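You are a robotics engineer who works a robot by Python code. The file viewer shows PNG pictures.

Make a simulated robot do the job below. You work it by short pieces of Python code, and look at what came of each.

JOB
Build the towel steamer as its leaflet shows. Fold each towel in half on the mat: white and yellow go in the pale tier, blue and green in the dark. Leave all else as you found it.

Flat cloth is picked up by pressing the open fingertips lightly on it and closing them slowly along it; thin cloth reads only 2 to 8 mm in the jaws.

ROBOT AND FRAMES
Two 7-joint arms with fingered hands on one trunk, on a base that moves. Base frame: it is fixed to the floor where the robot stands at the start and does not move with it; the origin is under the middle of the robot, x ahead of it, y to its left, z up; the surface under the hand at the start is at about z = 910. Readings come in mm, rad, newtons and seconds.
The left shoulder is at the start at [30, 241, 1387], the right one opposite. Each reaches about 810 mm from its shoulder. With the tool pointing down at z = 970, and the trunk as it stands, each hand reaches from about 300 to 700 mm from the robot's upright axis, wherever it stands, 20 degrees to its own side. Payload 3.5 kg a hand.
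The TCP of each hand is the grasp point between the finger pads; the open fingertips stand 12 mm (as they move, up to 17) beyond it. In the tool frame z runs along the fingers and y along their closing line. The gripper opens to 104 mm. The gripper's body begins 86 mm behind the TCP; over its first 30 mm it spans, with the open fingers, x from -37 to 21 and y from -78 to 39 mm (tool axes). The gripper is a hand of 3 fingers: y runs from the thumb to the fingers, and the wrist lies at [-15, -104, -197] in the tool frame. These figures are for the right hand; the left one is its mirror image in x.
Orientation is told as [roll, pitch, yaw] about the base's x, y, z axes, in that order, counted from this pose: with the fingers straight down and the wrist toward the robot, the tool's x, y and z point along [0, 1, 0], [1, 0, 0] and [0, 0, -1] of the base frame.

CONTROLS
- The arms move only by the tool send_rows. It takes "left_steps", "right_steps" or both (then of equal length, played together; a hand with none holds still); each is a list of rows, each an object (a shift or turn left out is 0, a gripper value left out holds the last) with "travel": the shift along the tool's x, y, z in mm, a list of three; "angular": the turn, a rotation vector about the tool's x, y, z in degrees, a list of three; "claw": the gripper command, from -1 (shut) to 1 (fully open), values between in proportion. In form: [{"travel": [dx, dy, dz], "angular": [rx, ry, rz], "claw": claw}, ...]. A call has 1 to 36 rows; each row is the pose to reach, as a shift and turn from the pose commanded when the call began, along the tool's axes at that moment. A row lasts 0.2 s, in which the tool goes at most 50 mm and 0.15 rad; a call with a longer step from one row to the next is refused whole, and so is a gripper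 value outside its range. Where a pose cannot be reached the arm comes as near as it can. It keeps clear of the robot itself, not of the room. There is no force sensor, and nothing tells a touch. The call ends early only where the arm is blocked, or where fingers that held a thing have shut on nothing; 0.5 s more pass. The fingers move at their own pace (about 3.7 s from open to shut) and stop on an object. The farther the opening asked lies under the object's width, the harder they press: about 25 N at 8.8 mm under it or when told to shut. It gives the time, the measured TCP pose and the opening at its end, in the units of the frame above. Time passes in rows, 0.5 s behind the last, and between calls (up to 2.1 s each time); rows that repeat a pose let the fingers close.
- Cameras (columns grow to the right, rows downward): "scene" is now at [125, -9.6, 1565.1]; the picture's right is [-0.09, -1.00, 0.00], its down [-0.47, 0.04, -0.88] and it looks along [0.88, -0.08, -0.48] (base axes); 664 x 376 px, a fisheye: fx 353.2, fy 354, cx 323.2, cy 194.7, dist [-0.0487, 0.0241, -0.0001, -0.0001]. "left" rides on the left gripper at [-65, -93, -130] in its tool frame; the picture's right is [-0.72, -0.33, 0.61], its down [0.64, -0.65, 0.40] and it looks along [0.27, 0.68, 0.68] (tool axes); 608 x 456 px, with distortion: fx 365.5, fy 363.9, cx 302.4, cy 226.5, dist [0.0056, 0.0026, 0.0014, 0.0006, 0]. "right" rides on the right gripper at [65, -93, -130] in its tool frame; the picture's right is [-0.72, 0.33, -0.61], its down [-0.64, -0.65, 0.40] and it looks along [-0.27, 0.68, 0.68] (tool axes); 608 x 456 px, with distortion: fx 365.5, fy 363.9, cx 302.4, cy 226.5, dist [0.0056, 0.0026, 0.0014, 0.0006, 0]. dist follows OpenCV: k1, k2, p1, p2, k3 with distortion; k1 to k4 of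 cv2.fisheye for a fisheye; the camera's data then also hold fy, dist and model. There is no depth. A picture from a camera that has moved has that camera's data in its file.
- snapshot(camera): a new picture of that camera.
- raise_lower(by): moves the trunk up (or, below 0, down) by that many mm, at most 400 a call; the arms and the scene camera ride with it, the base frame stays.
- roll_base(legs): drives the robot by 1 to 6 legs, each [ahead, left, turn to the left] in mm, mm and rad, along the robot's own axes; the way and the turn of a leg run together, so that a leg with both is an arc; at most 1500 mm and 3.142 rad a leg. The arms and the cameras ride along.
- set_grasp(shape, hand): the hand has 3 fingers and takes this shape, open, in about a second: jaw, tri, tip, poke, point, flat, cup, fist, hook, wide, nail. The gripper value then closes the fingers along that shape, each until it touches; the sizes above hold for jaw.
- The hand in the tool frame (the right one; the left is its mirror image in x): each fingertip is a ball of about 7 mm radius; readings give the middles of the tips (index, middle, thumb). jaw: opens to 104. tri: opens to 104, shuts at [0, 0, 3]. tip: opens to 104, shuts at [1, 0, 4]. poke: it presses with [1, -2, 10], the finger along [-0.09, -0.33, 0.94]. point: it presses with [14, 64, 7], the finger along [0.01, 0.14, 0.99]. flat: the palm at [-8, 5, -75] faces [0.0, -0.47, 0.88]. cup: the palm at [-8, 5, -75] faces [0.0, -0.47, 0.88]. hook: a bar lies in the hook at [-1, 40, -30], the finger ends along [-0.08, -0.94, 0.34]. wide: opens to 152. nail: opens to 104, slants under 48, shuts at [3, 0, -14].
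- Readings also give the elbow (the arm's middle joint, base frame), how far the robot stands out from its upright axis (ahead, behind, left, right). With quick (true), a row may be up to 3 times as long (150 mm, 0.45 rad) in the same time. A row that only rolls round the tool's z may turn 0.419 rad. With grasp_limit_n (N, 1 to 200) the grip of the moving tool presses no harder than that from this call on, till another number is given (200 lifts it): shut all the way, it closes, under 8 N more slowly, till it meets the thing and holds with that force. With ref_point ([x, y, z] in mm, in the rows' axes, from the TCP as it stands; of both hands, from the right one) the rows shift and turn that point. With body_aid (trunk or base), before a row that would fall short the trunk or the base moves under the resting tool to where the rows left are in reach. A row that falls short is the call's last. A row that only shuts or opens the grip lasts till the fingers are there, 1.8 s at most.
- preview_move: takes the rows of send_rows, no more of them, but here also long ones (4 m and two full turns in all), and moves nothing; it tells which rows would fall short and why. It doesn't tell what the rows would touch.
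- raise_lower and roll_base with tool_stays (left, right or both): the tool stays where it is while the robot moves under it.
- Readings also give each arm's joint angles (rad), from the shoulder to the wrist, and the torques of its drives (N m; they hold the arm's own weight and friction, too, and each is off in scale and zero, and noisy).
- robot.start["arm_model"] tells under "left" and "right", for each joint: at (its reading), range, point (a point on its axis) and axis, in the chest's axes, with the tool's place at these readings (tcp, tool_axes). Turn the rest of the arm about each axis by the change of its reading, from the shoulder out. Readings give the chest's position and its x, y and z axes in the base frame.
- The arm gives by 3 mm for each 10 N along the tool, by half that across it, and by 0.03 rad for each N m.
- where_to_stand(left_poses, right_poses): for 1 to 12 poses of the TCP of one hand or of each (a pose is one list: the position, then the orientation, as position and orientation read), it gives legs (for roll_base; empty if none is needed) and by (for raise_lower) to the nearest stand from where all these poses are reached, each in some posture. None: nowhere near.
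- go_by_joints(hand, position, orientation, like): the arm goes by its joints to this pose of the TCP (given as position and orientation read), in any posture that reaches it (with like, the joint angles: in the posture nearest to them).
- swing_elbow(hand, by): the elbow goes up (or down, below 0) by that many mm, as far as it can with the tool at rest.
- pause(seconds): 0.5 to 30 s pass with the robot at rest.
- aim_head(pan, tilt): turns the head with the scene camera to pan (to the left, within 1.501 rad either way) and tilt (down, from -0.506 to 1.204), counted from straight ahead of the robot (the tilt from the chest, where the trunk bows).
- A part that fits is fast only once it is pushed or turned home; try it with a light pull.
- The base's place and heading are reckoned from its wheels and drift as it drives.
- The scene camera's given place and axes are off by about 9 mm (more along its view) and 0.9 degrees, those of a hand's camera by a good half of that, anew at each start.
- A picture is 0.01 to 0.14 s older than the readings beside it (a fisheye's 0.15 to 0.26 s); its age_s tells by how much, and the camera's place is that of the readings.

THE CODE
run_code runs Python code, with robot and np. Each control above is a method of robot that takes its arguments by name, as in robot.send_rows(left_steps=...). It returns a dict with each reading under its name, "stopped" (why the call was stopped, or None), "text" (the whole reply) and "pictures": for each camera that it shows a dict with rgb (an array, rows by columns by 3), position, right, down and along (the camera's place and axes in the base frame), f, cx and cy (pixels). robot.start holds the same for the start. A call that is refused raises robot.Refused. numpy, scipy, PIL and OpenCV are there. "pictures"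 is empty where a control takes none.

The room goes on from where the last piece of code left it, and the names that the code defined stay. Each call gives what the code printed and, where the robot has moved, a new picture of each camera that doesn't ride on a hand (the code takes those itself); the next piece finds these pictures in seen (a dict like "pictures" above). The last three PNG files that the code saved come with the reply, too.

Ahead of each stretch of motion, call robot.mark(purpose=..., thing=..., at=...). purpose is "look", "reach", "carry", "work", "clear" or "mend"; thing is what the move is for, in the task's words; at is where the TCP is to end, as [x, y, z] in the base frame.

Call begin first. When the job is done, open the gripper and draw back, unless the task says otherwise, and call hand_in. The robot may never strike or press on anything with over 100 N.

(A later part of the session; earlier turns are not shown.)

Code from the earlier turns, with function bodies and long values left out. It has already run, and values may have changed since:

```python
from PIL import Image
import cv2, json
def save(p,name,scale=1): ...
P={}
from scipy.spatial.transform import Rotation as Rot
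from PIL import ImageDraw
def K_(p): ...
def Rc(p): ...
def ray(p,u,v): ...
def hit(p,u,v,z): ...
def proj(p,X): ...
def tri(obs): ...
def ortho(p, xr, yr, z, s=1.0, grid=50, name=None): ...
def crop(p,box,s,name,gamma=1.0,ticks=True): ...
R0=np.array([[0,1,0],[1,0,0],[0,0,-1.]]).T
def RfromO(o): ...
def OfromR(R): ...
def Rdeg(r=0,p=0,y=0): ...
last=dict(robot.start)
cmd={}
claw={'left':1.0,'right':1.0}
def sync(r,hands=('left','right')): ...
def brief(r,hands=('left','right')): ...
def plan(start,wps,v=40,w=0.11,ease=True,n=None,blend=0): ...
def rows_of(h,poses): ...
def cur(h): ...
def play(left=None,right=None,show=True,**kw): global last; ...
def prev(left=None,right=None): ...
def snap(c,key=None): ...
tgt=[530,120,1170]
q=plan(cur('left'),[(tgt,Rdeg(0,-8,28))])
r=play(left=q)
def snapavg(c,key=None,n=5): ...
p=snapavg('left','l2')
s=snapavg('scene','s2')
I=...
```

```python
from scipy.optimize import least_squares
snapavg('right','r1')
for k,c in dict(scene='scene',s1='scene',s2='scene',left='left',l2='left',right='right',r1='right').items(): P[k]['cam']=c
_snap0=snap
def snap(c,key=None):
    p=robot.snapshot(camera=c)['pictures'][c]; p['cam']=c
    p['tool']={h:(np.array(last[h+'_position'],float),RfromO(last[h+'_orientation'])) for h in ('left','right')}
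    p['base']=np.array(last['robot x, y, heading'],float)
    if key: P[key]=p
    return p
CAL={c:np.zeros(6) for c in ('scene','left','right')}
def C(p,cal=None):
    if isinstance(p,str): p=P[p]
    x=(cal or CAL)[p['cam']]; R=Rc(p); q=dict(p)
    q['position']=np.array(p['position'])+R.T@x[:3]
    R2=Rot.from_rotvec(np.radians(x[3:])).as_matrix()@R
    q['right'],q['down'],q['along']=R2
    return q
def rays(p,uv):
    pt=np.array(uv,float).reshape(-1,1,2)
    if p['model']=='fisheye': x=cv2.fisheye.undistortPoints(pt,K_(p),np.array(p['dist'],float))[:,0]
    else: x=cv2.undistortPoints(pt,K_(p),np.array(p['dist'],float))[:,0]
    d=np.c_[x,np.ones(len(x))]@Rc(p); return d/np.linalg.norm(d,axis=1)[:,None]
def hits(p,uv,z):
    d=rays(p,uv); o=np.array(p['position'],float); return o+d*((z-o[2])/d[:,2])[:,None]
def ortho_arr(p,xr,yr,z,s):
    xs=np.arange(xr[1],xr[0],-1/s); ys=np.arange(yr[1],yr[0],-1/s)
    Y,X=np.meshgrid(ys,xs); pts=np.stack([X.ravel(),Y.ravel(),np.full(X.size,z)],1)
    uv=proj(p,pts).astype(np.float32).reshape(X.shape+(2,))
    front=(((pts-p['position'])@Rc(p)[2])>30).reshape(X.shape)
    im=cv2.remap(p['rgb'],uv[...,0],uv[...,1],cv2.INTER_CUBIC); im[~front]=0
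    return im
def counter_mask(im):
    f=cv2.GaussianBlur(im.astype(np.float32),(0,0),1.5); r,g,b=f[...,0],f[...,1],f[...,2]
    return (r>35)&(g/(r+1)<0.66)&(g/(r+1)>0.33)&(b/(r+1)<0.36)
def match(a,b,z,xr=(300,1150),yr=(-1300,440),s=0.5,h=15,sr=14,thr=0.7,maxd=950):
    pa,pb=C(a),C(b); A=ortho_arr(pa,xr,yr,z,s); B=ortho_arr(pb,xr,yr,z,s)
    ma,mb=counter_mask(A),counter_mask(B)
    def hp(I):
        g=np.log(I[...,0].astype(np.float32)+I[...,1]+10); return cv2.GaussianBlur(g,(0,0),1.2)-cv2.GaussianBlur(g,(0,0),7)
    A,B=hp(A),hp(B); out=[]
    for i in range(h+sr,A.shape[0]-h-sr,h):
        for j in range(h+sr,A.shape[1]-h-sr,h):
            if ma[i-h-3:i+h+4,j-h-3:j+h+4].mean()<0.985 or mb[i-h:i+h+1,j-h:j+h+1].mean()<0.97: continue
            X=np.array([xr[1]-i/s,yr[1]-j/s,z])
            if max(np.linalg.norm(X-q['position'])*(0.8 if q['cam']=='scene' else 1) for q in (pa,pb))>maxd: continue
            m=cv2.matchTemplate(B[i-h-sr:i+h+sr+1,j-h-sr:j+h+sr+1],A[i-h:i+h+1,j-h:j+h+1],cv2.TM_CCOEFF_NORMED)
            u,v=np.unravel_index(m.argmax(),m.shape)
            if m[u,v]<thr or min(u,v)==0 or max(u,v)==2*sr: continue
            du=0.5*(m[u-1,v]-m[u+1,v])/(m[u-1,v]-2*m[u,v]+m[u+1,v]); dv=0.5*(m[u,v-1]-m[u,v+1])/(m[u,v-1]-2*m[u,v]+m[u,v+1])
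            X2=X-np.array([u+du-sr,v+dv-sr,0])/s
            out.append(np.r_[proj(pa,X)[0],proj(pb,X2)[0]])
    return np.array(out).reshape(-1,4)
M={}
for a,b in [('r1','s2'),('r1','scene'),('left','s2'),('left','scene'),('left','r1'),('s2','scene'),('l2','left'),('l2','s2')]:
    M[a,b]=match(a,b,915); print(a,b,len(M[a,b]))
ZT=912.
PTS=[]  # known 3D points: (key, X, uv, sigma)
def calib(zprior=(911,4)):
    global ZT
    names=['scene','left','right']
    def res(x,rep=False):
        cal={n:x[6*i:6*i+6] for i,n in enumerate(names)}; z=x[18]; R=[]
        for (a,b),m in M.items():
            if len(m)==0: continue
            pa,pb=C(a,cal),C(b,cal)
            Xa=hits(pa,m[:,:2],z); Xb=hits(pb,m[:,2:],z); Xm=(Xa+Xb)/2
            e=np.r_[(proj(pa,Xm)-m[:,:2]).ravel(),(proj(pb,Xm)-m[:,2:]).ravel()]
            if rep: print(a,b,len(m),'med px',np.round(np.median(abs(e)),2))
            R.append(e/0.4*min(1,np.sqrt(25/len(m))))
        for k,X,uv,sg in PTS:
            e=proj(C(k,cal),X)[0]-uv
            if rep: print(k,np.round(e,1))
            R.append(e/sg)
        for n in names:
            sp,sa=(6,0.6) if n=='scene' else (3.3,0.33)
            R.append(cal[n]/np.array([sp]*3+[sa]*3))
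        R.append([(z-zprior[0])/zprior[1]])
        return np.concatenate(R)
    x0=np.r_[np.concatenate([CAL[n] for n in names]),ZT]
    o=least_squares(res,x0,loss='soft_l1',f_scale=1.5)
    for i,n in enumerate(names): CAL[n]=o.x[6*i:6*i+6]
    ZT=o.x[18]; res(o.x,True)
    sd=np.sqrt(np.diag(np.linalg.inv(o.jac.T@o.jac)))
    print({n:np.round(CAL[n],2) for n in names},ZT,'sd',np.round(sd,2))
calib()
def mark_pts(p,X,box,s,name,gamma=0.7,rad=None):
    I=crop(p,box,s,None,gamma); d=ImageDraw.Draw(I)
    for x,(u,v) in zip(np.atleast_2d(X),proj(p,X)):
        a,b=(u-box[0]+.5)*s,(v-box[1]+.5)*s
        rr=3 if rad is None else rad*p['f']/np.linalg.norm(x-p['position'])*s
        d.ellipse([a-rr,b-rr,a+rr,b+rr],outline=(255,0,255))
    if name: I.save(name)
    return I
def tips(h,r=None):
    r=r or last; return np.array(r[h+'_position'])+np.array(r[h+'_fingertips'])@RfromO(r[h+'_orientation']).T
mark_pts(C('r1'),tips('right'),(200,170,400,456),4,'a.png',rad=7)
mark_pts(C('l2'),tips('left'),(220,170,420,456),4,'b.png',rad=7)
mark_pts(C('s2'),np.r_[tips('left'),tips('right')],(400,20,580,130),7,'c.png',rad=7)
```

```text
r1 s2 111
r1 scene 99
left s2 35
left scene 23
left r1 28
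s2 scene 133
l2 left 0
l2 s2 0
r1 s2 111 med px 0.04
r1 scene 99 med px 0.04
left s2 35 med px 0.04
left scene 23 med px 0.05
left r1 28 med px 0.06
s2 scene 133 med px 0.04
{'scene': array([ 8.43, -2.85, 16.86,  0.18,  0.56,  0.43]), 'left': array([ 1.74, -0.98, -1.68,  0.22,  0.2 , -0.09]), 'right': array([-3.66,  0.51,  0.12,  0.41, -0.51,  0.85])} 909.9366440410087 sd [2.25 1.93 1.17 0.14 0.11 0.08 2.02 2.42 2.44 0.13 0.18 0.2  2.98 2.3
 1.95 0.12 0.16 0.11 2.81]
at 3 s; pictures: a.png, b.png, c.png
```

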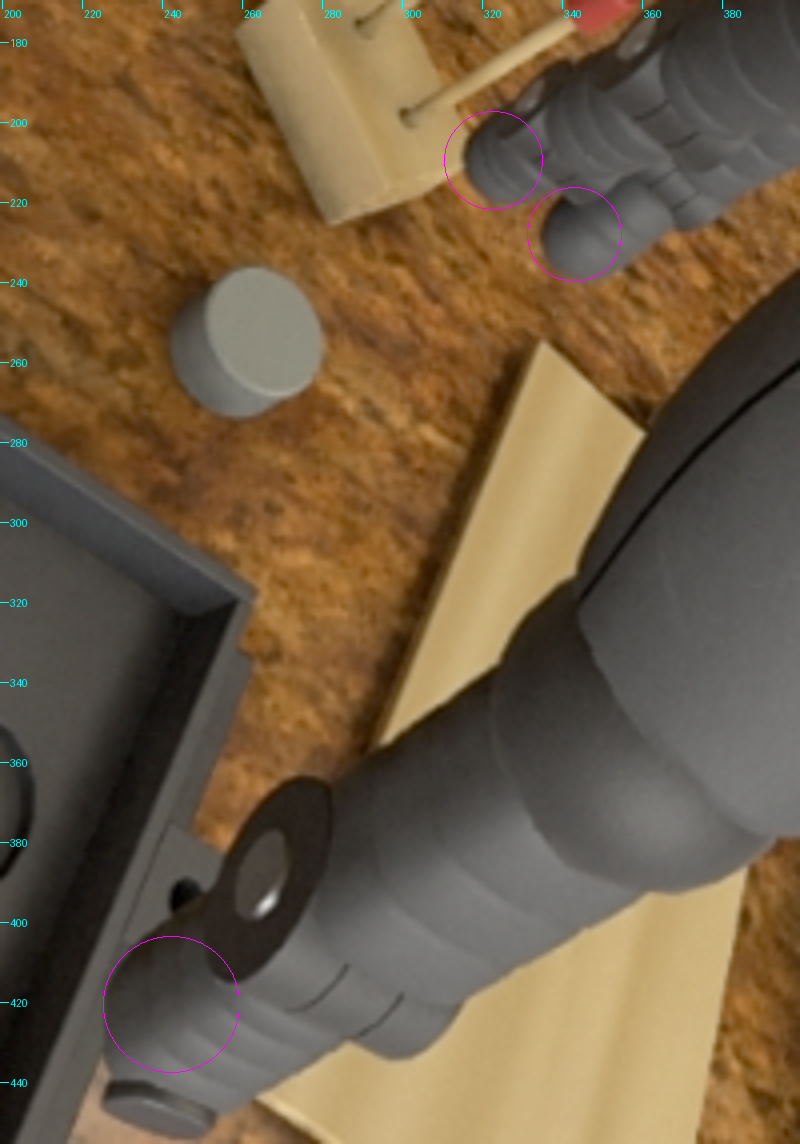

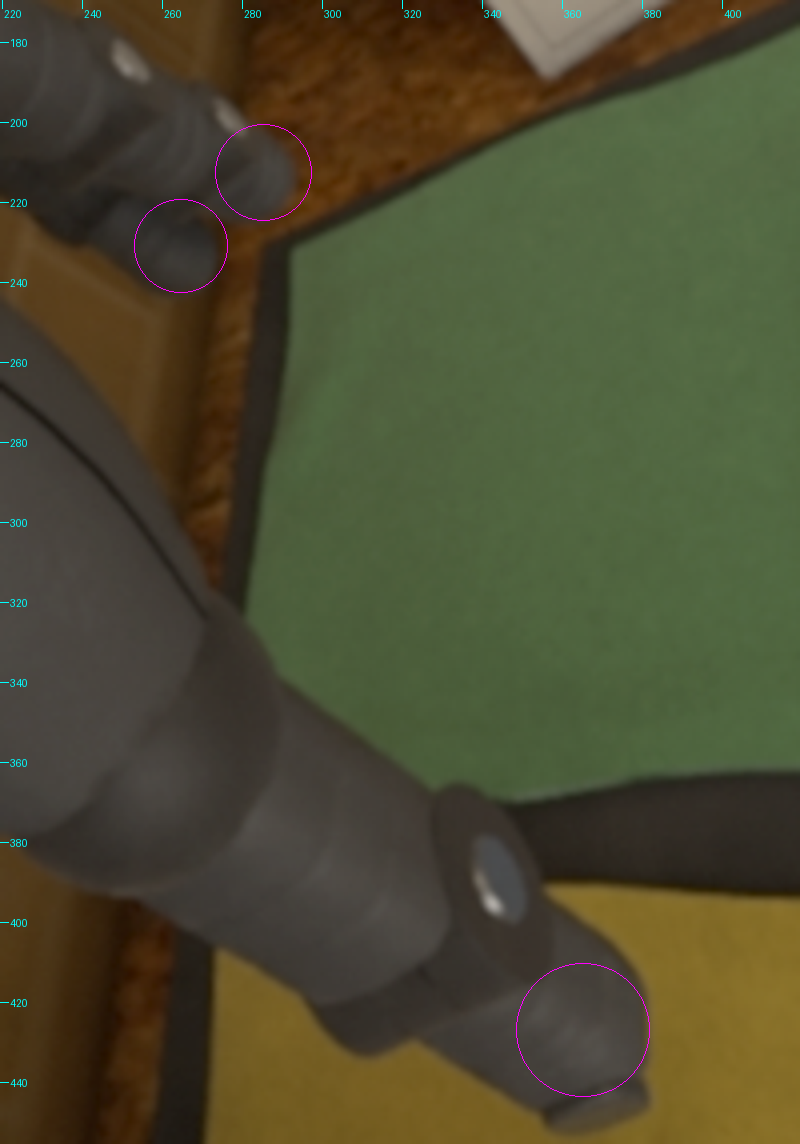

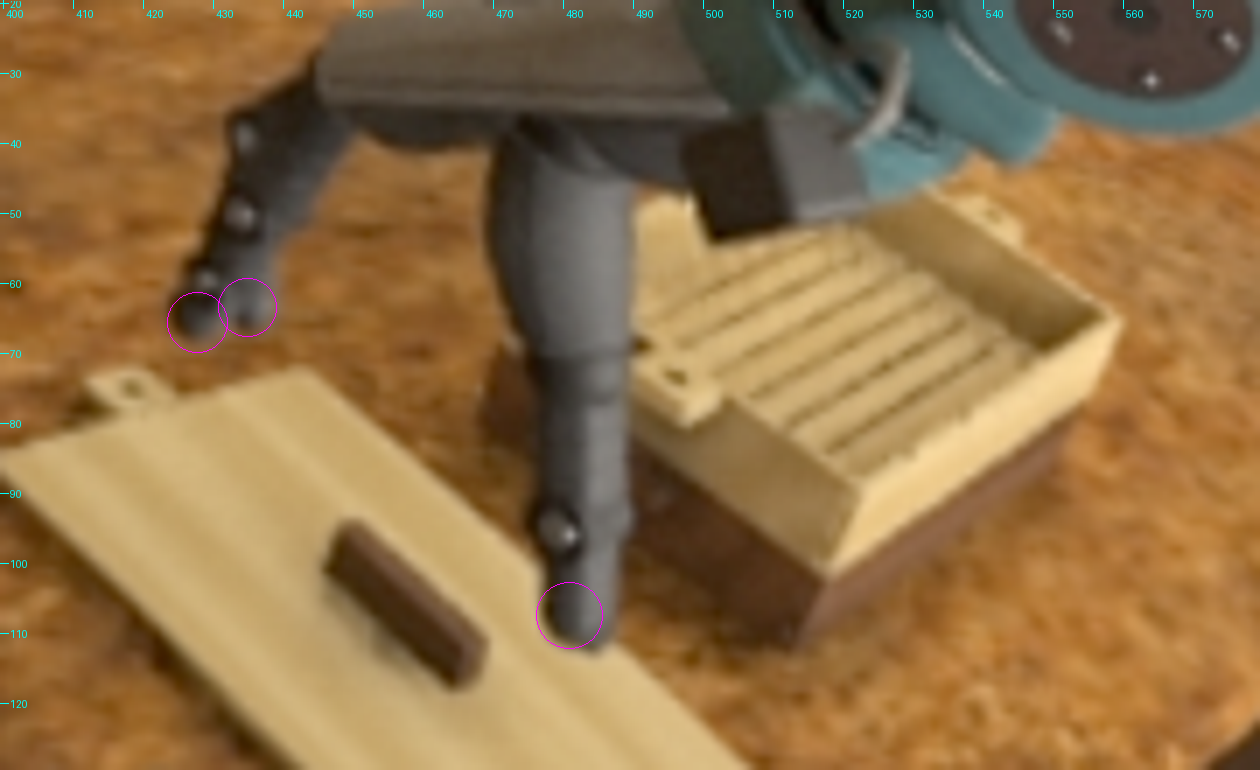

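```python
crop(P['r1'],(0,130,300,456),4,'a.png',0.55)
crop(P['s2'],(285,110,495,285),6,'b.png',0.55)
crop(P['r1'],(150,15,380,290),4,'c.png',0.7)
```

```text
at 3 s; pictures: a.png, b.png, c.png
```

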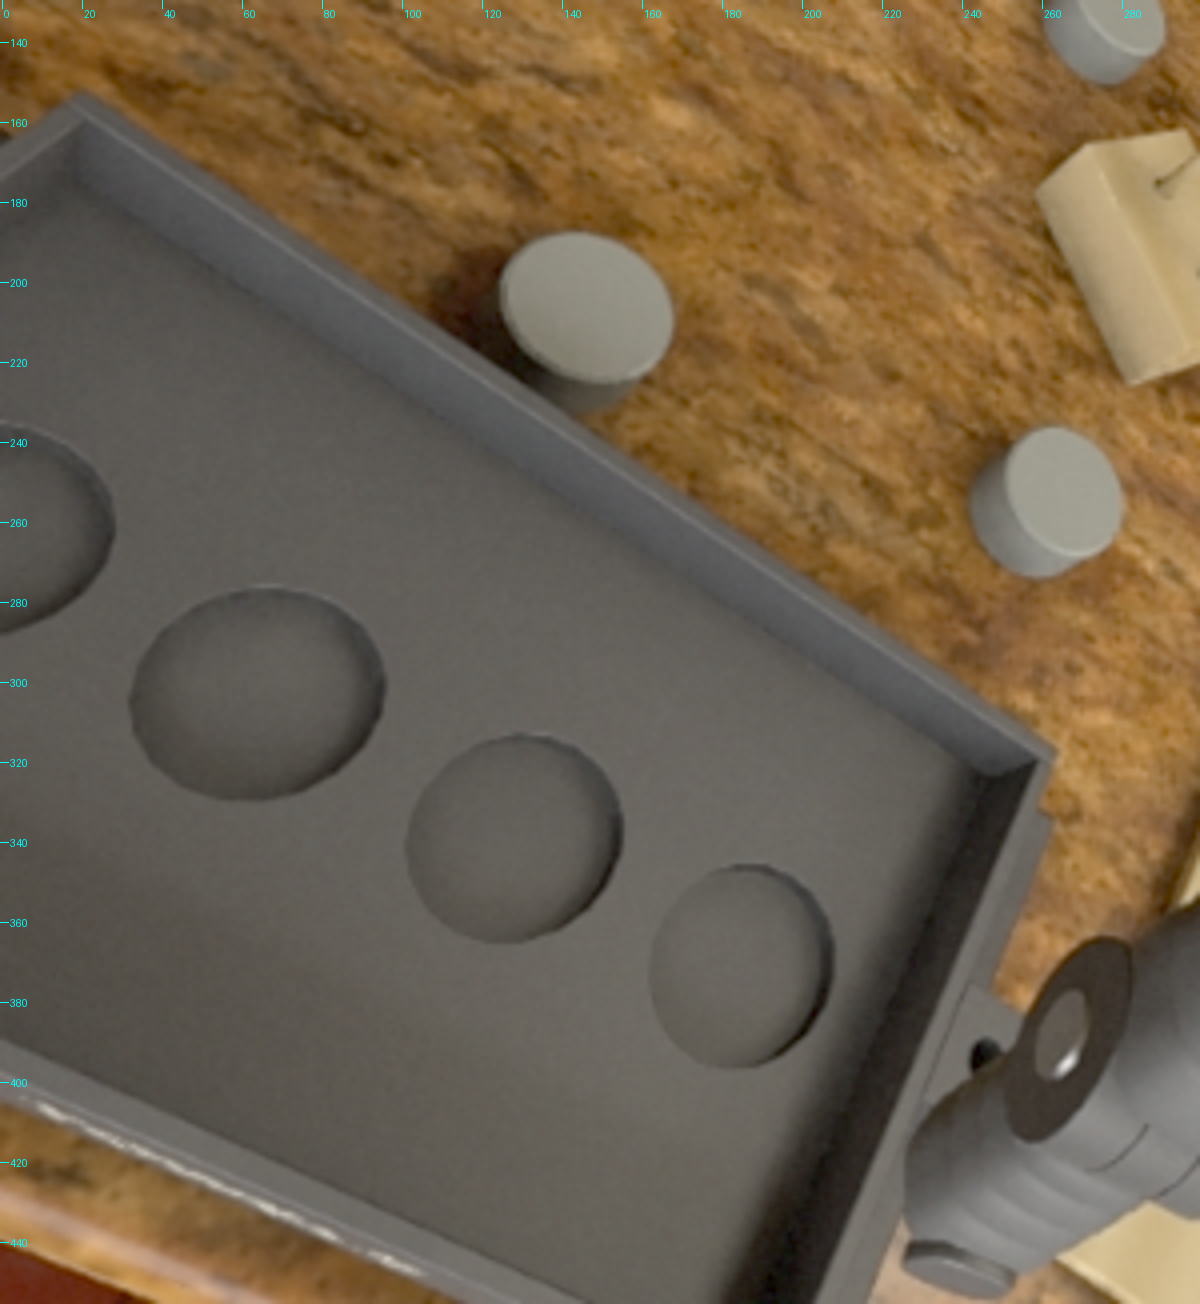

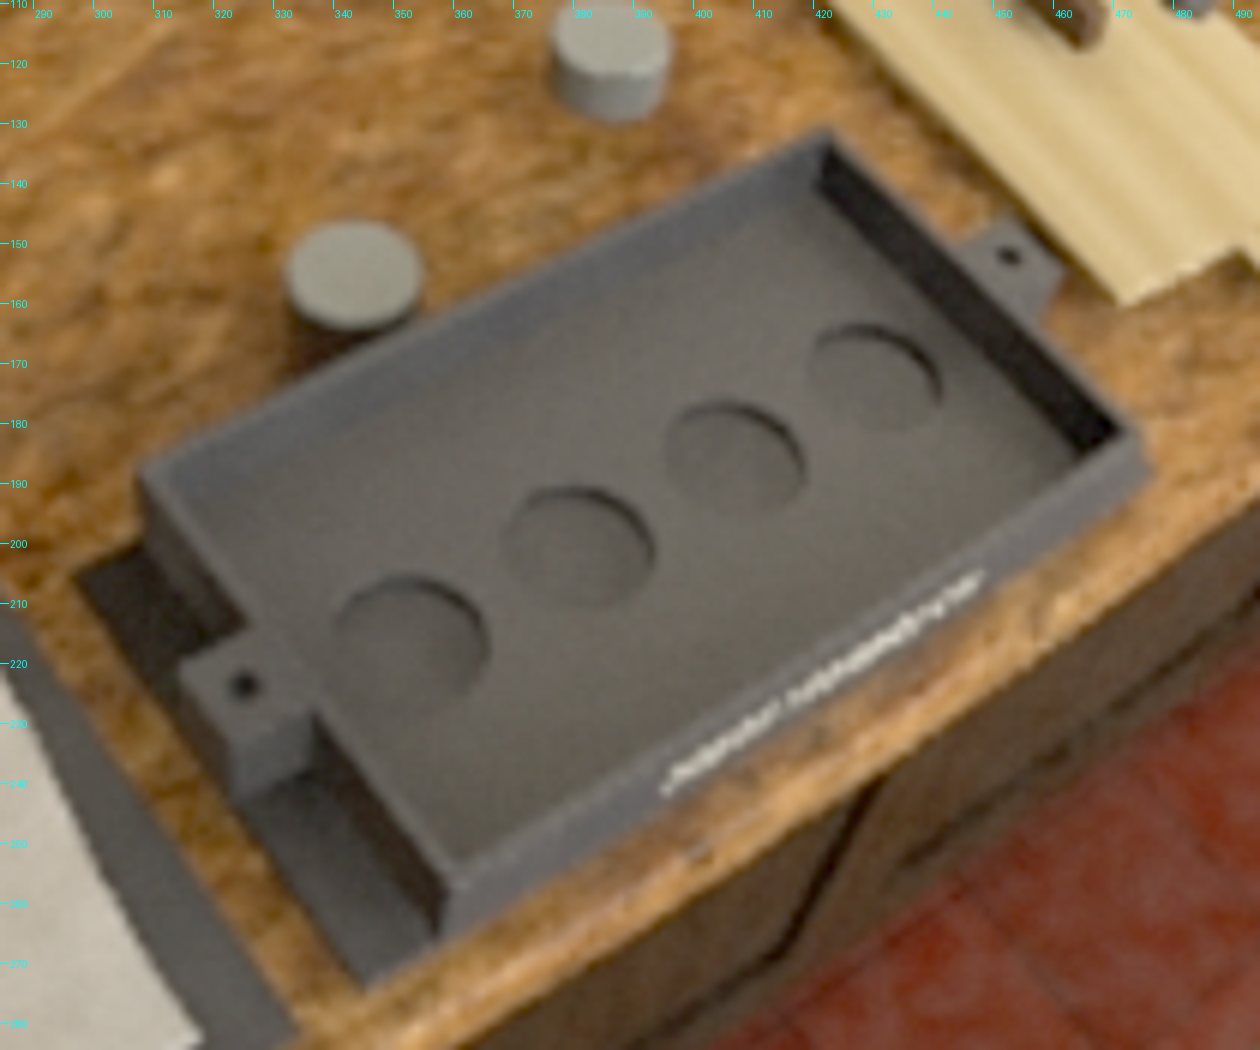

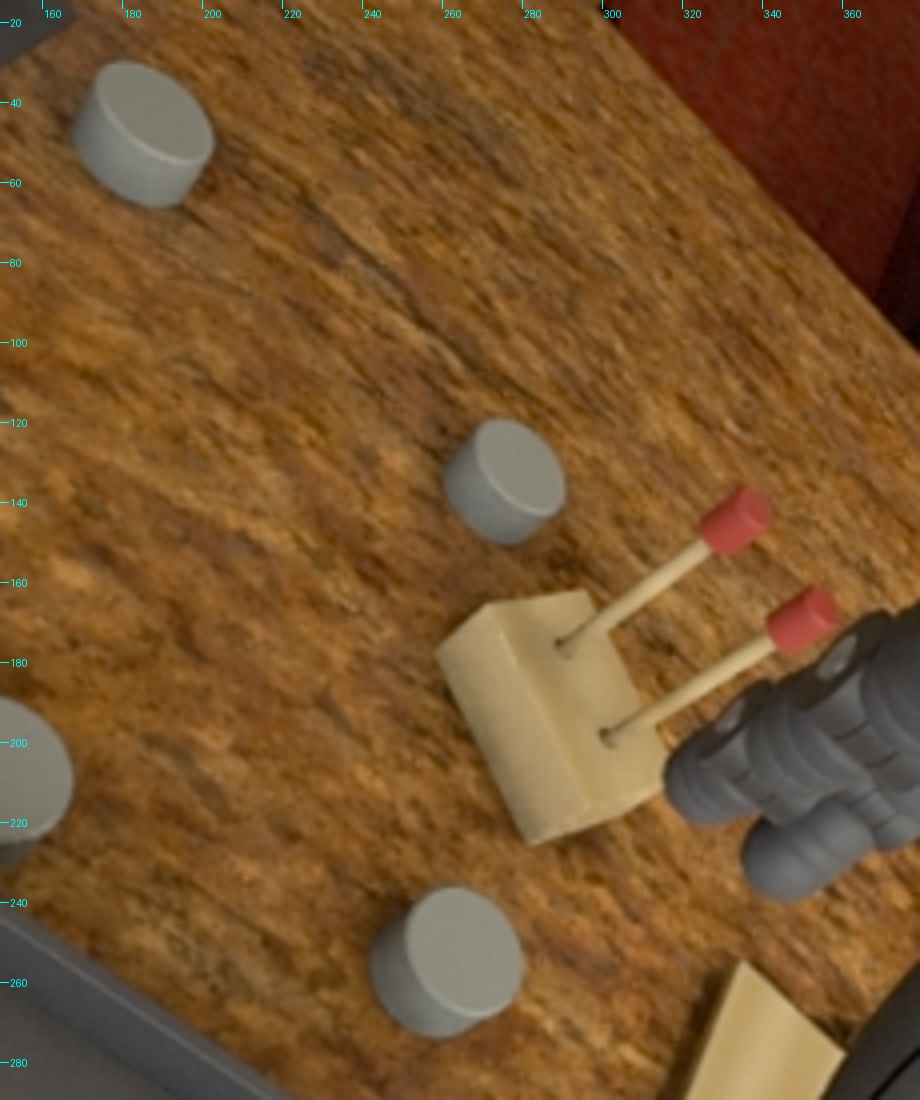

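```python
np.set_printoptions(precision=1,suppress=True)
def T(*obs):
    X,e=tri([(C(k),u,v) for k,u,v in obs]); return X,e
def px(box,s,x,y): return (box[0]+x/s-.5,box[1]+y/s-.5)
ra=lambda x,y:('r1',)+px((0,130),4,x,y); sb=lambda x,y:('s2',)+px((285,110),6,x,y); rc=lambda x,y:('r1',)+px((150,15),4,x,y)
for n,o in dict(FL=(ra(80,90),sb(135,468)),FR=(ra(1057,750),sb(828,126)),holeR=(ra(985,1055),sb(1009,256)),
  seat2=(ra(257,692),sb(579,548)),seat3=(ra(514,838),sb(734,459)),seat4=(ra(742,966),sb(874,379)),
  stA=(ra(587,307),sb(354,275)),stB=(ra(1064,492),sb(611,38))).items(): print(n,*T(*o))
crop(P['s2'],(225,35,405,135),7,'b.png',0.7)
crop(P['r1'],(380,330,608,456),6,'c.png',0.6)
```

```text
FL [ 481.1 -214.9  957. ] [0.5, 0.5]
FR [ 503.5 -523.8  957.6] [0.5, 0.5]
holeR [ 415.8 -543.8  959.5] [0.2, 0.2]
seat2 [ 399.9 -340.4  928.4] [0.1, 0.1]
seat3 [ 404.8 -410.3  928.7] [0.4, 0.4]
seat4 [ 410.1 -480.6  927.8] [0.3, 0.3]
stA [ 536.5 -330.7  935.2] [0.0, 0.0]
stB [ 600.5 -490.8  936.1] [0.3, 0.3]
at 3 s; pictures: b.png, c.png
```

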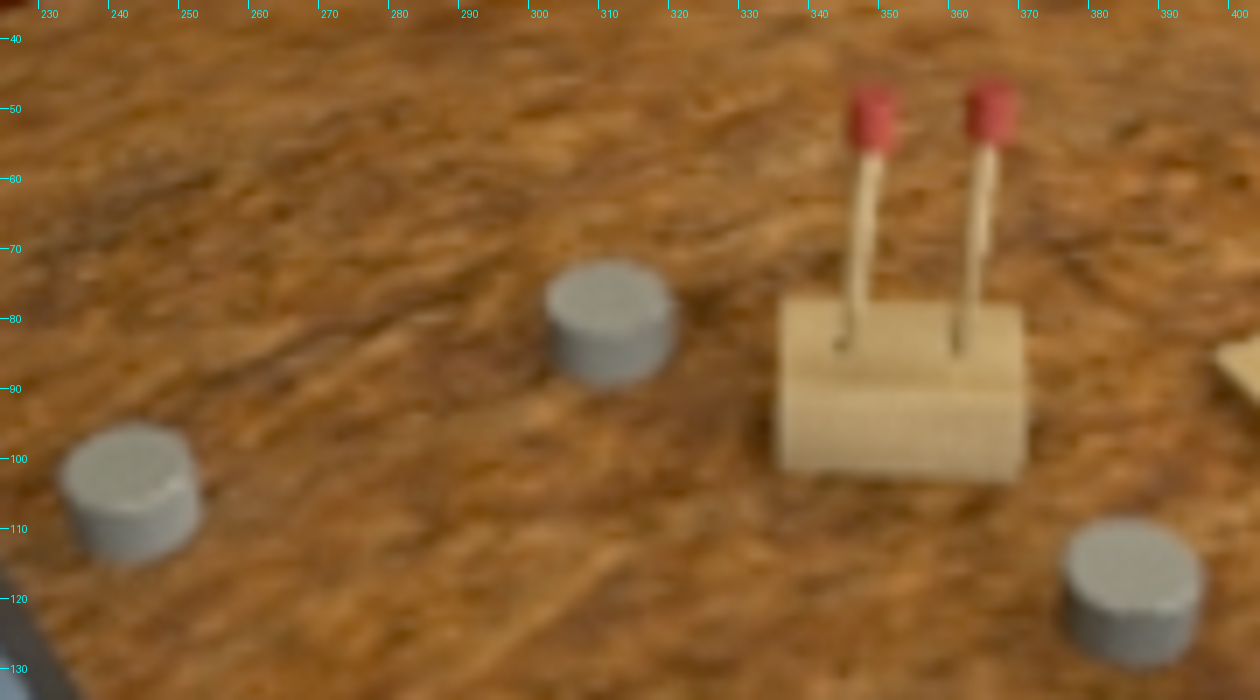

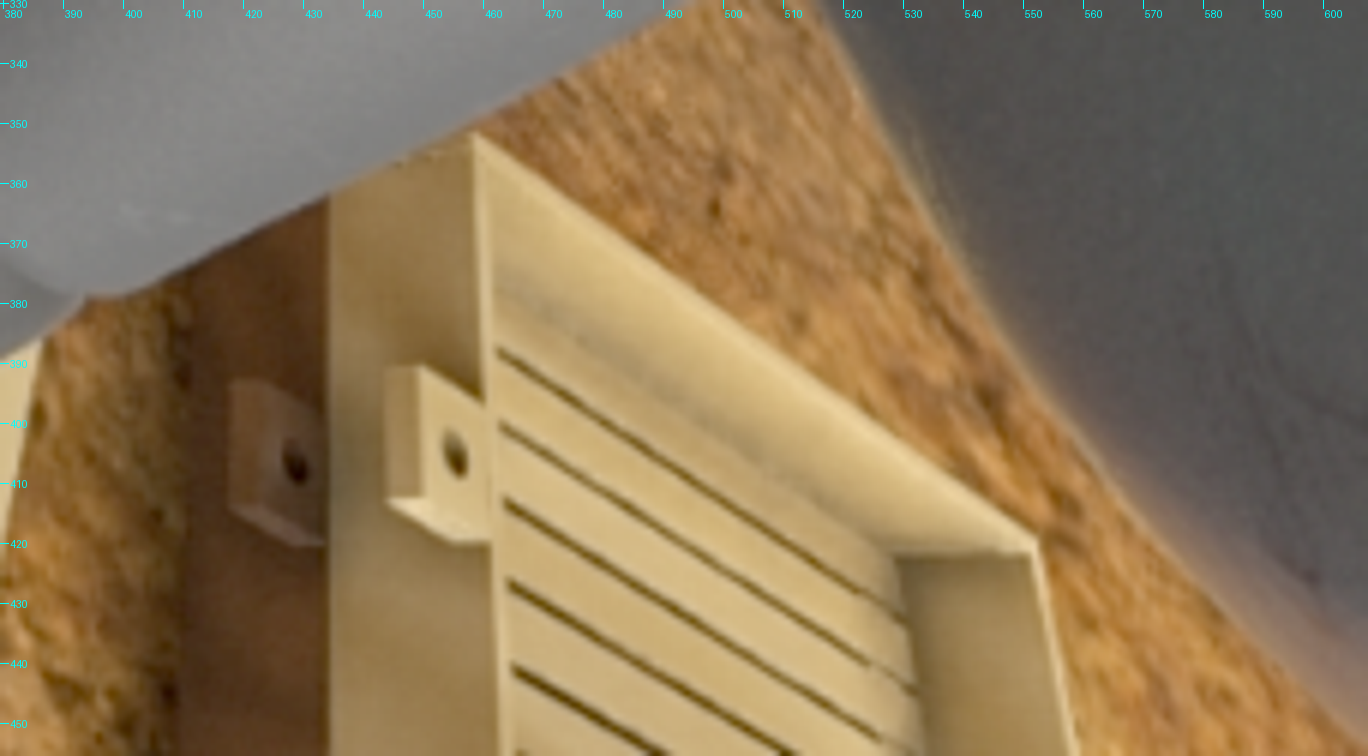

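```python
sd=lambda x,y:('s2',)+px((225,35),7,x,y); rd=lambda x,y:('r1',)+px((380,330),6,x,y); se=lambda x,y:('s2',)+px((400,20),7,x,y)
for n,o in dict(stC=(rc(160,110),sd(128,466)),stD=(rc(520,468),sd(609,295)),pin1=(rc(735,521),sd(875,120)),pin2=(rc(802,620),sd(992,113)),
   h1=(rc(567,648),sd(851,347)),h2=(rc(610,738),sd(963,351)),tierhole=(rd(456,455),se(677,376))).items(): print(n,*T(*o))
def H(o,z): return hit(C(o[0]),o[1],o[2],z)
print('tray',H(sb(452,885),958),H(sb(1137,432),958),H(sb(245,685),958),H(sb(410,645),928))
print('seat dia',np.linalg.norm(H(ra(405,845),928)-H(ra(624,830),928)),'stone dia',np.linalg.norm(H(ra(499,298),935)-H(ra(675,316),935)), 'hole',np.linalg.norm(H(sb(229,685),958)-H(sb(261,685),958)))
print('tier',H(rd(475,132),1016),H(rd(1038,541),1016),H(se(862,485),1016),H(se(1125,315),1016),H(se(800,648),910),H(se(828,575),963))
o=lambda r=0,p=0,y=0:list(np.radians([r,p,y]))
for nm,kw in dict(
  all4=dict(right_poses=[[812,-195,922]+o(0,0,0),[822,-400,922]+o(0,0,0),[536,-330,922]+o(0,0,0),[600,-490,922]+o(0,0,0),[395,-270,940]+o(),[410,-480,940]+o()]),
  far=dict(right_poses=[[812,-195,922]+o(0,0,0)]),
  farp=dict(right_poses=[[812,-195,922]+o(0,-25,0),[822,-400,922]+o(0,-25,0)]),
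  ).items():
    print(nm,robot.where_to_stand(**kw)['text'])
```

```text
stC [ 825.6 -196.1  939.1] [0.8, 0.8]
stD [ 829.9 -399.5  938.3] [1.0, 1.0]
pin1 [ 734.3 -458.2 1057.8] [0.2, 0.2]
pin2 [ 723.3 -500.1 1056.1] [0.2, 0.2]
h1 [ 744.2 -458.7  950.3] [1.1, 1.1]
h2 [ 720.9 -494.2  951.7] [0.6, 0.6]
tierhole [ 541.7 -816.5 1027.7] [0.6, 0.6]
tray [ 302.9 -228.7  958. ] [ 329.2 -533.7  958. ] [ 390.7 -207.7  958. ] [ 394.4 -270.5  928. ]
seat dia 52.90596848165396 stone dia 51.32423393901243 hole 9.71936116552864
tier [ 641.3 -836.6 1016. ] [  683.6 -1139.7  1016. ] [ 470.1 -862.2 1016. ] [  512.3 -1170.3  1016. ] [ 479.5 -892.6  910. ] [ 472.8 -873.1  963. ]
all4 legs: [[75.0, -150.0, 0.0], [0.0, 0.0, 1.047]]
by: 0.0
far legs: [[75.0, 0.0, 0.0], [0.0, 0.0, 0.524]]
by: -200.0
farp legs: [[75.0, -75.0, 0.0], [0.0, 0.0, 0.262]]
by: -200.0
at 3 s; pictures: scene
```

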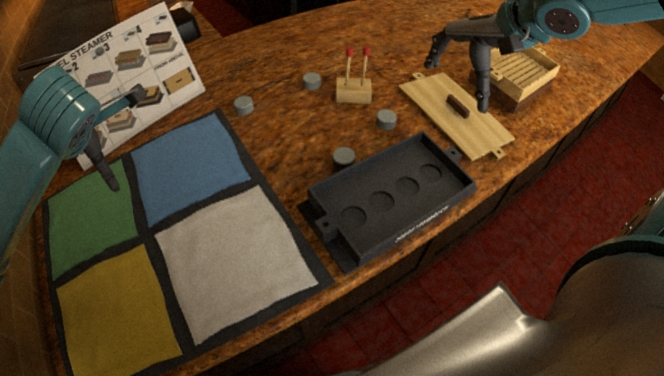

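```python
AM=robot.start['arm_model']
def fk(h,q,full=False):
    m=AM[h]; R=np.eye(3); t=np.zeros(3); pts=[]; axs=[]
    for i in range(7):
        a=np.array(m['axis'][i]); a=a/np.linalg.norm(a); p=np.array(m['point'][i])
        pts.append(R@p+t); axs.append(R@a)
        Ri=Rot.from_rotvec(a*(q[i]-m['at'][i])).as_matrix()
        t=t+R@(p-Ri@p); R=R@Ri
    X=R@np.array(m['tcp'])+t; Rt=R@np.array(m['tool_axes']).T
    return (X,Rt,np.array(pts),np.array(axs)) if full else (X,Rt)
def chest(r=None):
    r=r or last; return np.array(r['chest position'],float),np.array(r['chest axes'],float).T
def ik(h,p,R,q0,ch=None,it=60):
    c,Rch=ch or chest(); pl=Rch.T@(np.array(p,float)-c); Rl=Rch.T@R
    lo,hi=np.array(AM[h]['range']).T; lo=lo+0.05; hi=hi-0.05; q=np.clip(np.array(q0,float),lo,hi)
    for k in range(it):
        X,Rt,pts,axs=fk(h,q,True)
        e=np.r_[(pl-X)/300,Rot.from_matrix(Rl@Rt.T).as_rotvec()]
        if np.linalg.norm(e)<1e-3: break
        J=np.r_[np.cross(axs,X-pts).T/300,axs.T]
        W=np.ones(7)
        for _ in range(3):
            Jw=J*W; dq=W*(Jw.T@np.linalg.solve(Jw@Jw.T+0.002*np.eye(6),e))
            bad=((q>=hi)&(dq>0))|((q<=lo)&(dq<0))
            if not bad.any(): break
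            W[bad]=0
        q=np.clip(q+dq*min(1,0.3/max(abs(dq).max(),1e-9)),lo,hi)
    return q,np.linalg.norm(e[:3])*300,np.degrees(np.linalg.norm(e[3:])),c+Rch@pts[3]
print(ik('left',[530,120,1170],Rdeg(0,-8,28),robot.start['left_joint angles']))
for pos,R in [([827,-400,922],Rdeg()),([750,-400,922],Rdeg()),([750,-200,922],Rdeg()),([700,-240,922],Rdeg()),([536,-330,922],Rdeg()),([395,-270,940],Rdeg())]:
    prev(right=[(np.array(pos,float),R,1)])
for x in (700,740,780,820,860):
    print(x,robot.where_to_stand(right_poses=[[x,-130,922,0,0,0]],left_poses=[[x,130,922,0,0,0]])['text'].replace('\n',' '))
print(hit(C('s2'),502,287,1200),hit(C('s2'),502,287,900),hit(C('s2'),502,287,400))
```

```text
(array([ 1.1,  0.3, -1. ,  1.8,  0.2, -1.9,  1.4]), np.float64(0.03927937122841014), np.float64(0.0059716377822219835), array([ 292.3,  306.5, 1250.5]))
PREVIEW right hand would fall short: row 1 (row 1: the arm is stretched; short by 195.0 mm and 0.0 rad; no clear posture reaches the last pose from here; it does with the base 200.0 mm ahead and 0.0 to the left and the trunk moved by -150.0; with body_aid the robot looks for a place from which the rows are in reach)
right fingertips at the last pose, as now bent (base frame): [[885.0, -394.0, 919.0], [886.0, -411.0, 918.0], [768.0, -400.0, 920.0]]
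PREVIEW right hand would fall short: row 1 (row 1: the arm is stretched; short by 123.0 mm and 0.0 rad; the last pose is in reach with the trunk moved by -250.0 mm; with body_aid the robot looks for a place from which the rows are in reach)
right fingertips at the last pose, as now bent (base frame): [[808.0, -394.0, 919.0], [809.0, -411.0, 918.0], [691.0, -400.0, 920.0]]
PREVIEW right hand would fall short: row 1 (row 1: the arm is stretched; short by 101.0 mm and 0.0 rad; the last pose is in reach with the trunk moved by -300.0 mm; with body_aid the robot looks for a place from which the rows are in reach)
right fingertips at the last pose, as now bent (base frame): [[808.0, -194.0, 919.0], [809.0, -211.0, 918.0], [691.0, -200.0, 920.0]]
PREVIEW right hand would fall short: row 1 (row 1: the arm is stretched; short by 49.0 mm and 0.0 rad; the last pose is in reach with the trunk moved by -200.0 mm; with body_aid the robot looks for a place from which the rows are in reach)
right fingertips at the last pose, as now bent (base frame): [[758.0, -234.0, 919.0], [759.0, -251.0, 918.0], [641.0, -240.0, 920.0]]
PREVIEW every row is in reach
right fingertips at the last pose, as now bent (base frame): [[594.0, -324.0, 919.0], [595.0, -341.0, 918.0], [477.0, -330.0, 920.0]]
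PREVIEW every row is in reach
right fingertips at the last pose, as now bent (base frame): [[453.0, -264.0, 937.0], [454.0, -281.0, 936.0], [336.0, -270.0, 938.0]]
700 legs: [[75.0, 0.0, 0.0]] by: -200.0
740 legs: [[75.0, 0.0, 0.0]] by: -200.0
780 legs: [[75.0, 0.0, 0.0]] by: -200.0
820 legs: None by: None
860 legs: None by: None
[ 109.3 -261.4 1200. ] [ 118.1 -463.5  900. ] [ 132.7 -800.4  400. ]
at 3 s; pictures: scene
```

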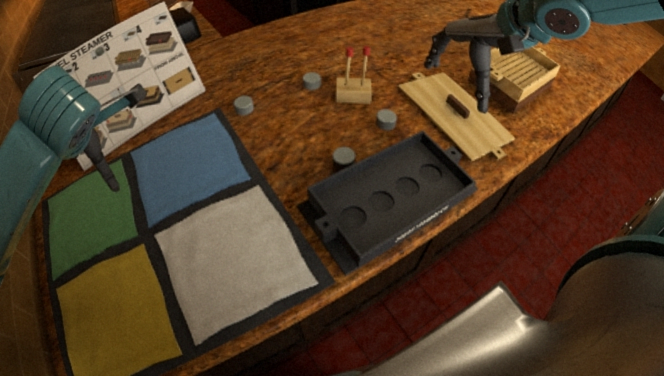

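```python
from scipy.ndimage import map_coordinates, gaussian_filter
def edge_fit(fun,x0,keys,sr=3.0,iters=4,thr=1.5,free=None,prior=None,rep=True,sig=0.6):
    """fun(x,cam)->(pts Nx3,tangents Nx3). fit to colour edges"""
    x=np.array(x0,float); free=list(range(len(x))) if free is None else free
    cams=[C(k) for k in keys]
    ims=[np.stack([gaussian_filter(np.sqrt(p['rgb'][...,c].astype(float)+4)*16,sig) for c in range(3)],-1) for p in cams]
    for it in range(iters):
        obs=[]; s_=sr if it<2 else min(sr,2.0)
        for p,im in zip(cams,ims):
            X,Tg=fun(x,p); uv=proj(p,X); t=proj(p,X+Tg*0.5)-uv; t/=np.linalg.norm(t,axis=1)[:,None]; n=np.c_[-t[:,1],t[:,0]]
            ds=np.arange(-s_-0.5,s_+0.51,0.25)
            prof=0
            for a in (-1,0,1):
                S=uv[:,None,:]+n[:,None,:]*ds[None,:,None]+a*t[:,None,:]
                prof=prof+np.stack([map_coordinates(im[...,c],[S[...,1],S[...,0]],order=3,mode='nearest',prefilter=False) for c in range(3)],-1)/3
            g=np.linalg.norm(prof[:,4:]-prof[:,:-4],axis=2); dd=ds[2:-2]
            k=g.argmax(1); ar=np.arange(len(k)); ok=(k>0)&(k<g.shape[1]-1)&(g[ar,k]>thr)&(uv[:,0]>3)&(uv[:,1]>3)&(uv[:,0]<im.shape[1]-4)&(uv[:,1]<im.shape[0]-4)
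            k=np.clip(k,1,g.shape[1]-2); off=dd[k]+0.25*0.5*(g[ar,k-1]-g[ar,k+1])/(g[ar,k-1]-2*g[ar,k]+g[ar,k+1]-1e-9)
            obs.append((uv+n*off[:,None],n,ok))
        def res(y):
            xx=x.copy(); xx[free]=y; R=[]
            for p,(e,n,ok) in zip(cams,obs):
                R.append((((proj(p,fun(xx,p)[0])-e)*n).sum(1))[ok])
            if prior is not None: R.append((xx-np.array(x0))/np.array(prior)*0.3)
            return np.concatenate(R)
        o=least_squares(res,x[free],loss='cauchy',f_scale=0.35); x[free]=o.x
    if rep: print('fit',np.round(x,2).tolist(),'n',len(o.fun),'med',np.round(np.median(abs(o.fun)),2))
    return x
def circle(c,r,n=48,a0=0,a1=2*np.pi):
    a=np.linspace(a0,a1,n,endpoint=False); return np.c_[c[0]+r*np.cos(a),c[1]+r*np.sin(a),np.full(n,c[2])],np.c_[-np.sin(a),np.cos(a),0*a]
def stone_fun(x,p):   # x,y,ztop,r,h : far half of the top rim, near half of the foot
    a=np.arctan2(x[1]-p['position'][1],x[0]-p['position'][0])
    A=circle(x[:3],x[3],24,a-1.6,a+1.6); B=circle([x[0],x[1],x[2]-x[4]],x[3],20,a+1.8,a+2*np.pi-1.8)
    return np.r_[A[0],B[0]],np.r_[A[1],B[1]]
def top_fun(x,p): return circle(x[:3],x[3])
ST={}
ST['A']=edge_fit(top_fun,[536.5,-330.7,936,24],['r1','s2'])
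for n,c in dict(B=[600.5,-490.8],C=[828,-196],D=[832,-400]).items(): ST[n]=edge_fit(stone_fun,c+[936,24,26],['r1','s2','scene'])
for c in ([394.4,-270.5],[399.9,-340.4],[404.8,-410.3],[410.1,-480.6]): edge_fit(top_fun,c+[928,27],['r1','s2'],thr=1.0)
def Rtilt(yaw,tilt=0,pitch=0):
    # yaw about z, then tilt about the closing line, pitch about tool x
    return Rdeg(0,0,yaw)@Rot.from_euler('yx',[tilt,pitch],degrees=True).as_matrix()
def pose(p,R): return [float(v) for v in list(p)+list(OfromR(R))]
for yaw,tilt in ((45,30),(45,-30)): print(yaw,tilt,Rtilt(yaw,tilt)[:,2],Rtilt(yaw,tilt)@np.array([-15,-104,-197]))
print(robot.where_to_stand(right_poses=[pose([832,-400,925],Rtilt(45,-30)),pose([410,-480,940],Rtilt(60,-30))],left_poses=[pose([828,-196,925],Rtilt(-45,30)),pose([395,-270,940],Rtilt(-60,30))])['text'])
print(robot.where_to_stand(right_poses=[pose([832,-400,925],Rtilt(45,30)),pose([410,-480,940],Rtilt(60,30))],left_poses=[pose([828,-196,925],Rtilt(-45,-30)),pose([395,-270,940],Rtilt(-60,-30))])['text'])
ortho(C('s2'),(200,950),(-1200,450),910,0.8,name='o1.png')
```

```text
fit [537.05, -331.36, 935.61, 25.11] n 96 med 0.18
fit [601.17, -491.57, 937.32, 24.5, 27.03] n 132 med 0.16
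fit [826.15, -195.65, 938.34, 24.33, 27.34] n 130 med 0.11
fit [831.56, -399.61, 938.45, 24.1, 27.92] n 130 med 0.11
fit [395.8, -271.62, 927.24, 25.98] n 64 med 0.12
fit [401.05, -341.51, 926.72, 26.13] n 96 med 0.11
fit [405.84, -411.48, 927.37, 26.2] n 96 med 0.11
fit [410.51, -481.02, 928.57, 26.24] n 89 med 0.1
45 30 [-0.4  0.4 -0.9] [   5.3 -152.4  163.1]
45 -30 [ 0.4 -0.4 -0.9] [-134.   -13.1  178.1]
legs: None
by: None
legs: None
by: None
at 3 s; pictures: scene, o1.png
```

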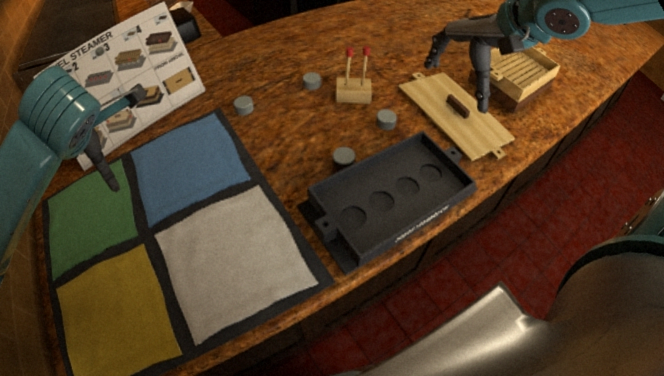

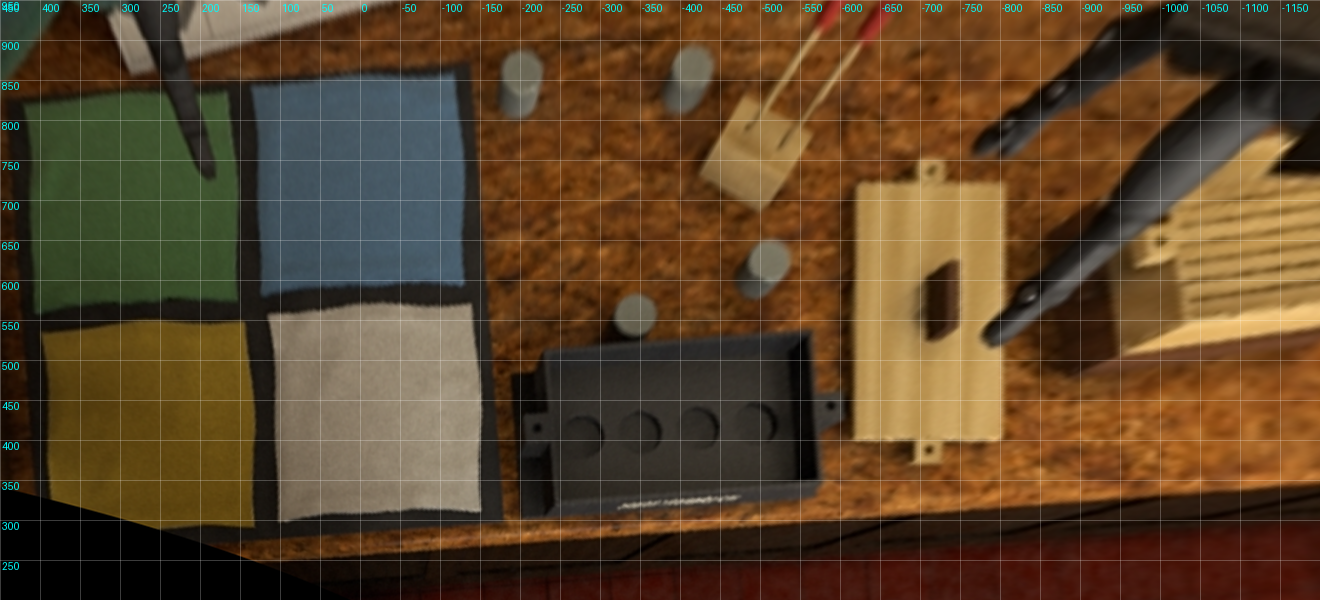

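```python
def wts(left=None,right=None):
    kw={}
    if left: kw['left_poses']=[pose(*a) for a in left]
    if right: kw['right_poses']=[pose(*a) for a in right]
    return robot.where_to_stand(**kw)['text'].replace('\n',' ')
for yaw,tilt,pit in ((0,0,0),(0,0,10),(0,0,-10),(0,0,15),(0,0,-15),(30,-20,0),(45,-30,0),(60,-45,0)):
    Rr=Rtilt(yaw,tilt,pit); Rl=Rtilt(-yaw,-tilt,pit)
    print(yaw,tilt,pit,Rr@np.array([-15,-104,-197]))
    print('   far',wts([([826,-196,925],Rl)],[([832,-400,925],Rr)]))
    print('   near',wts([([396,-271,940],Rl)],[([410,-481,940],Rr)]))
    print('   both',wts([([826,-196,925],Rl),([396,-271,940],Rl)],[([832,-400,925],Rr),([410,-481,940],Rr)]))
```

```text
0 0 0 [-104.  -15.  197.]
   far legs: None by: None
   near legs: [[75.0, -150.0, 0.0]] by: 0.0
   both legs: None by: None
0 0 10 [-68.2 -15.  212.1]
   far legs: None by: None
   near legs: [[0.0, -150.0, 0.0]] by: -100.0
   both legs: None by: None
0 0 -10 [-136.6  -15.   175.9]
   far legs: None by: None
   near legs: [[75.0, -150.0, 0.0]] by: 0.0
   both legs: None by: None
0 0 15 [-49.5 -15.  217.2]
   far legs: None by: None
   near legs: [[75.0, -150.0, 0.0]] by: -100.0
   both legs: None by: None
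0 0 -15 [-151.4  -15.   163.4]
   far legs: None by: None
   near legs: [[75.0, -150.0, 0.0]] by: 0.0
   both legs: None by: None
30 -20 0 [-116.7   -5.9  190.2]
   far legs: None by: None
   near legs: [[0.0, -150.0, 0.0]] by: -100.0
   both legs: None by: None
45 -30 0 [-134.   -13.1  178.1]
   far legs: None by: None
   near legs: [[75.0, -150.0, 0.0]] by: 0.0
   both legs: None by: None
60 -45 0 [-163.5  -25.7  149.9]
   far legs: [[150.0, -375.0, 0.0]] by: -100.0
   near legs: [[75.0, -150.0, 0.0]] by: 0.0
   both legs: None by: None
at 3 s; pictures: scene
```

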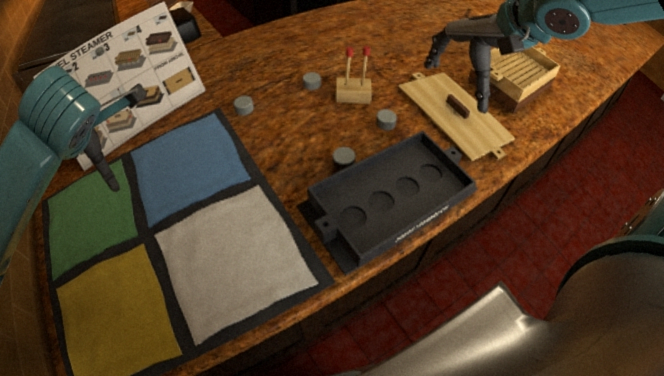

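```python
def drive(x,y,th_deg,show=True,**kw):
    global last
    bx,by,bh=last['robot x, y, heading']; dth=np.radians(th_deg)-bh
    a=bh+dth/2; d=np.array([[np.cos(a),np.sin(a)],[-np.sin(a),np.cos(a)]])@np.array([x-bx,y-by])/np.sinc(dth/2/np.pi)
    r=robot.roll_base(legs=[[float(d[0]),float(d[1]),float(dth)]],**kw); last=r; sync(r)
    if show: brief(r); print('  base',r['robot x, y, heading'],'chest',r['chest position'])
    return r
def trunk(by,**kw):
    global last
    r=robot.raise_lower(by=by,**kw); last=r; sync(r); brief(r); print('  chest',r['chest position'],r['chest axes'],r['trunk travel left (down, up)'],r['stands out']); return r
def head(pan,tilt):
    global last
    r=robot.aim_head(pan=pan,tilt=tilt); last=r; return r
robot.mark(purpose="reach", thing="steamer stones", at=[594,-381,1113])
r=drive(85,-130,22)
if not r['stopped']: r=trunk(-100)
save(snapavg('right','r2'),'a.png',2); save(snapavg('scene','s3'),'b.png',2); snapavg('left','l3');
```

```text
t 5.0 stopped: None
  left [528.8, 184.2, 1169.8] [ 0.  -7.9 50.5] open 103.7 elbow [237.9, 271.0, 1258.0] q [1.1, 0.318, -1.065, 1.756, 0.286, -1.939, 1.391]
  right [595.9, -376.1, 1212.6] [ 0.   0.  22.5] open 103.7 elbow [316.0, -541.0, 1584.0] q [0.028, 2.323, -0.454, 2.203, 1.456, -0.265, 0.81]
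  base [85.3, -135.1, 0.391] chest [94.3, -125.6, 1387.6]
t 6.8 stopped: None
  left [528.2, 183.7, 1071.2] [-0.2 -8.  50.6] open 103.7 elbow [239.0, 201.0, 1082.0] q [0.826, 0.075, -0.668, 1.824, -0.204, -2.004, 0.955]
  right [595.2, -375.7, 1113.9] [ 0.  -0.1 22.5] open 103.7 elbow [304.0, -594.0, 1416.0] q [0.415, 2.065, -0.565, 2.251, 1.408, -0.59, 0.695]
  chest [107.8, -119.6, 1288.0] [[0.9213, 0.3823, -0.0709], [-0.3833, 0.9236, 0.0], [0.0654, 0.0272, 0.9975]] [-382.0, 372.0] [600.0, 240.0, 310.0, 590.0]
at 7 s; pictures: scene, a.png, b.png
```

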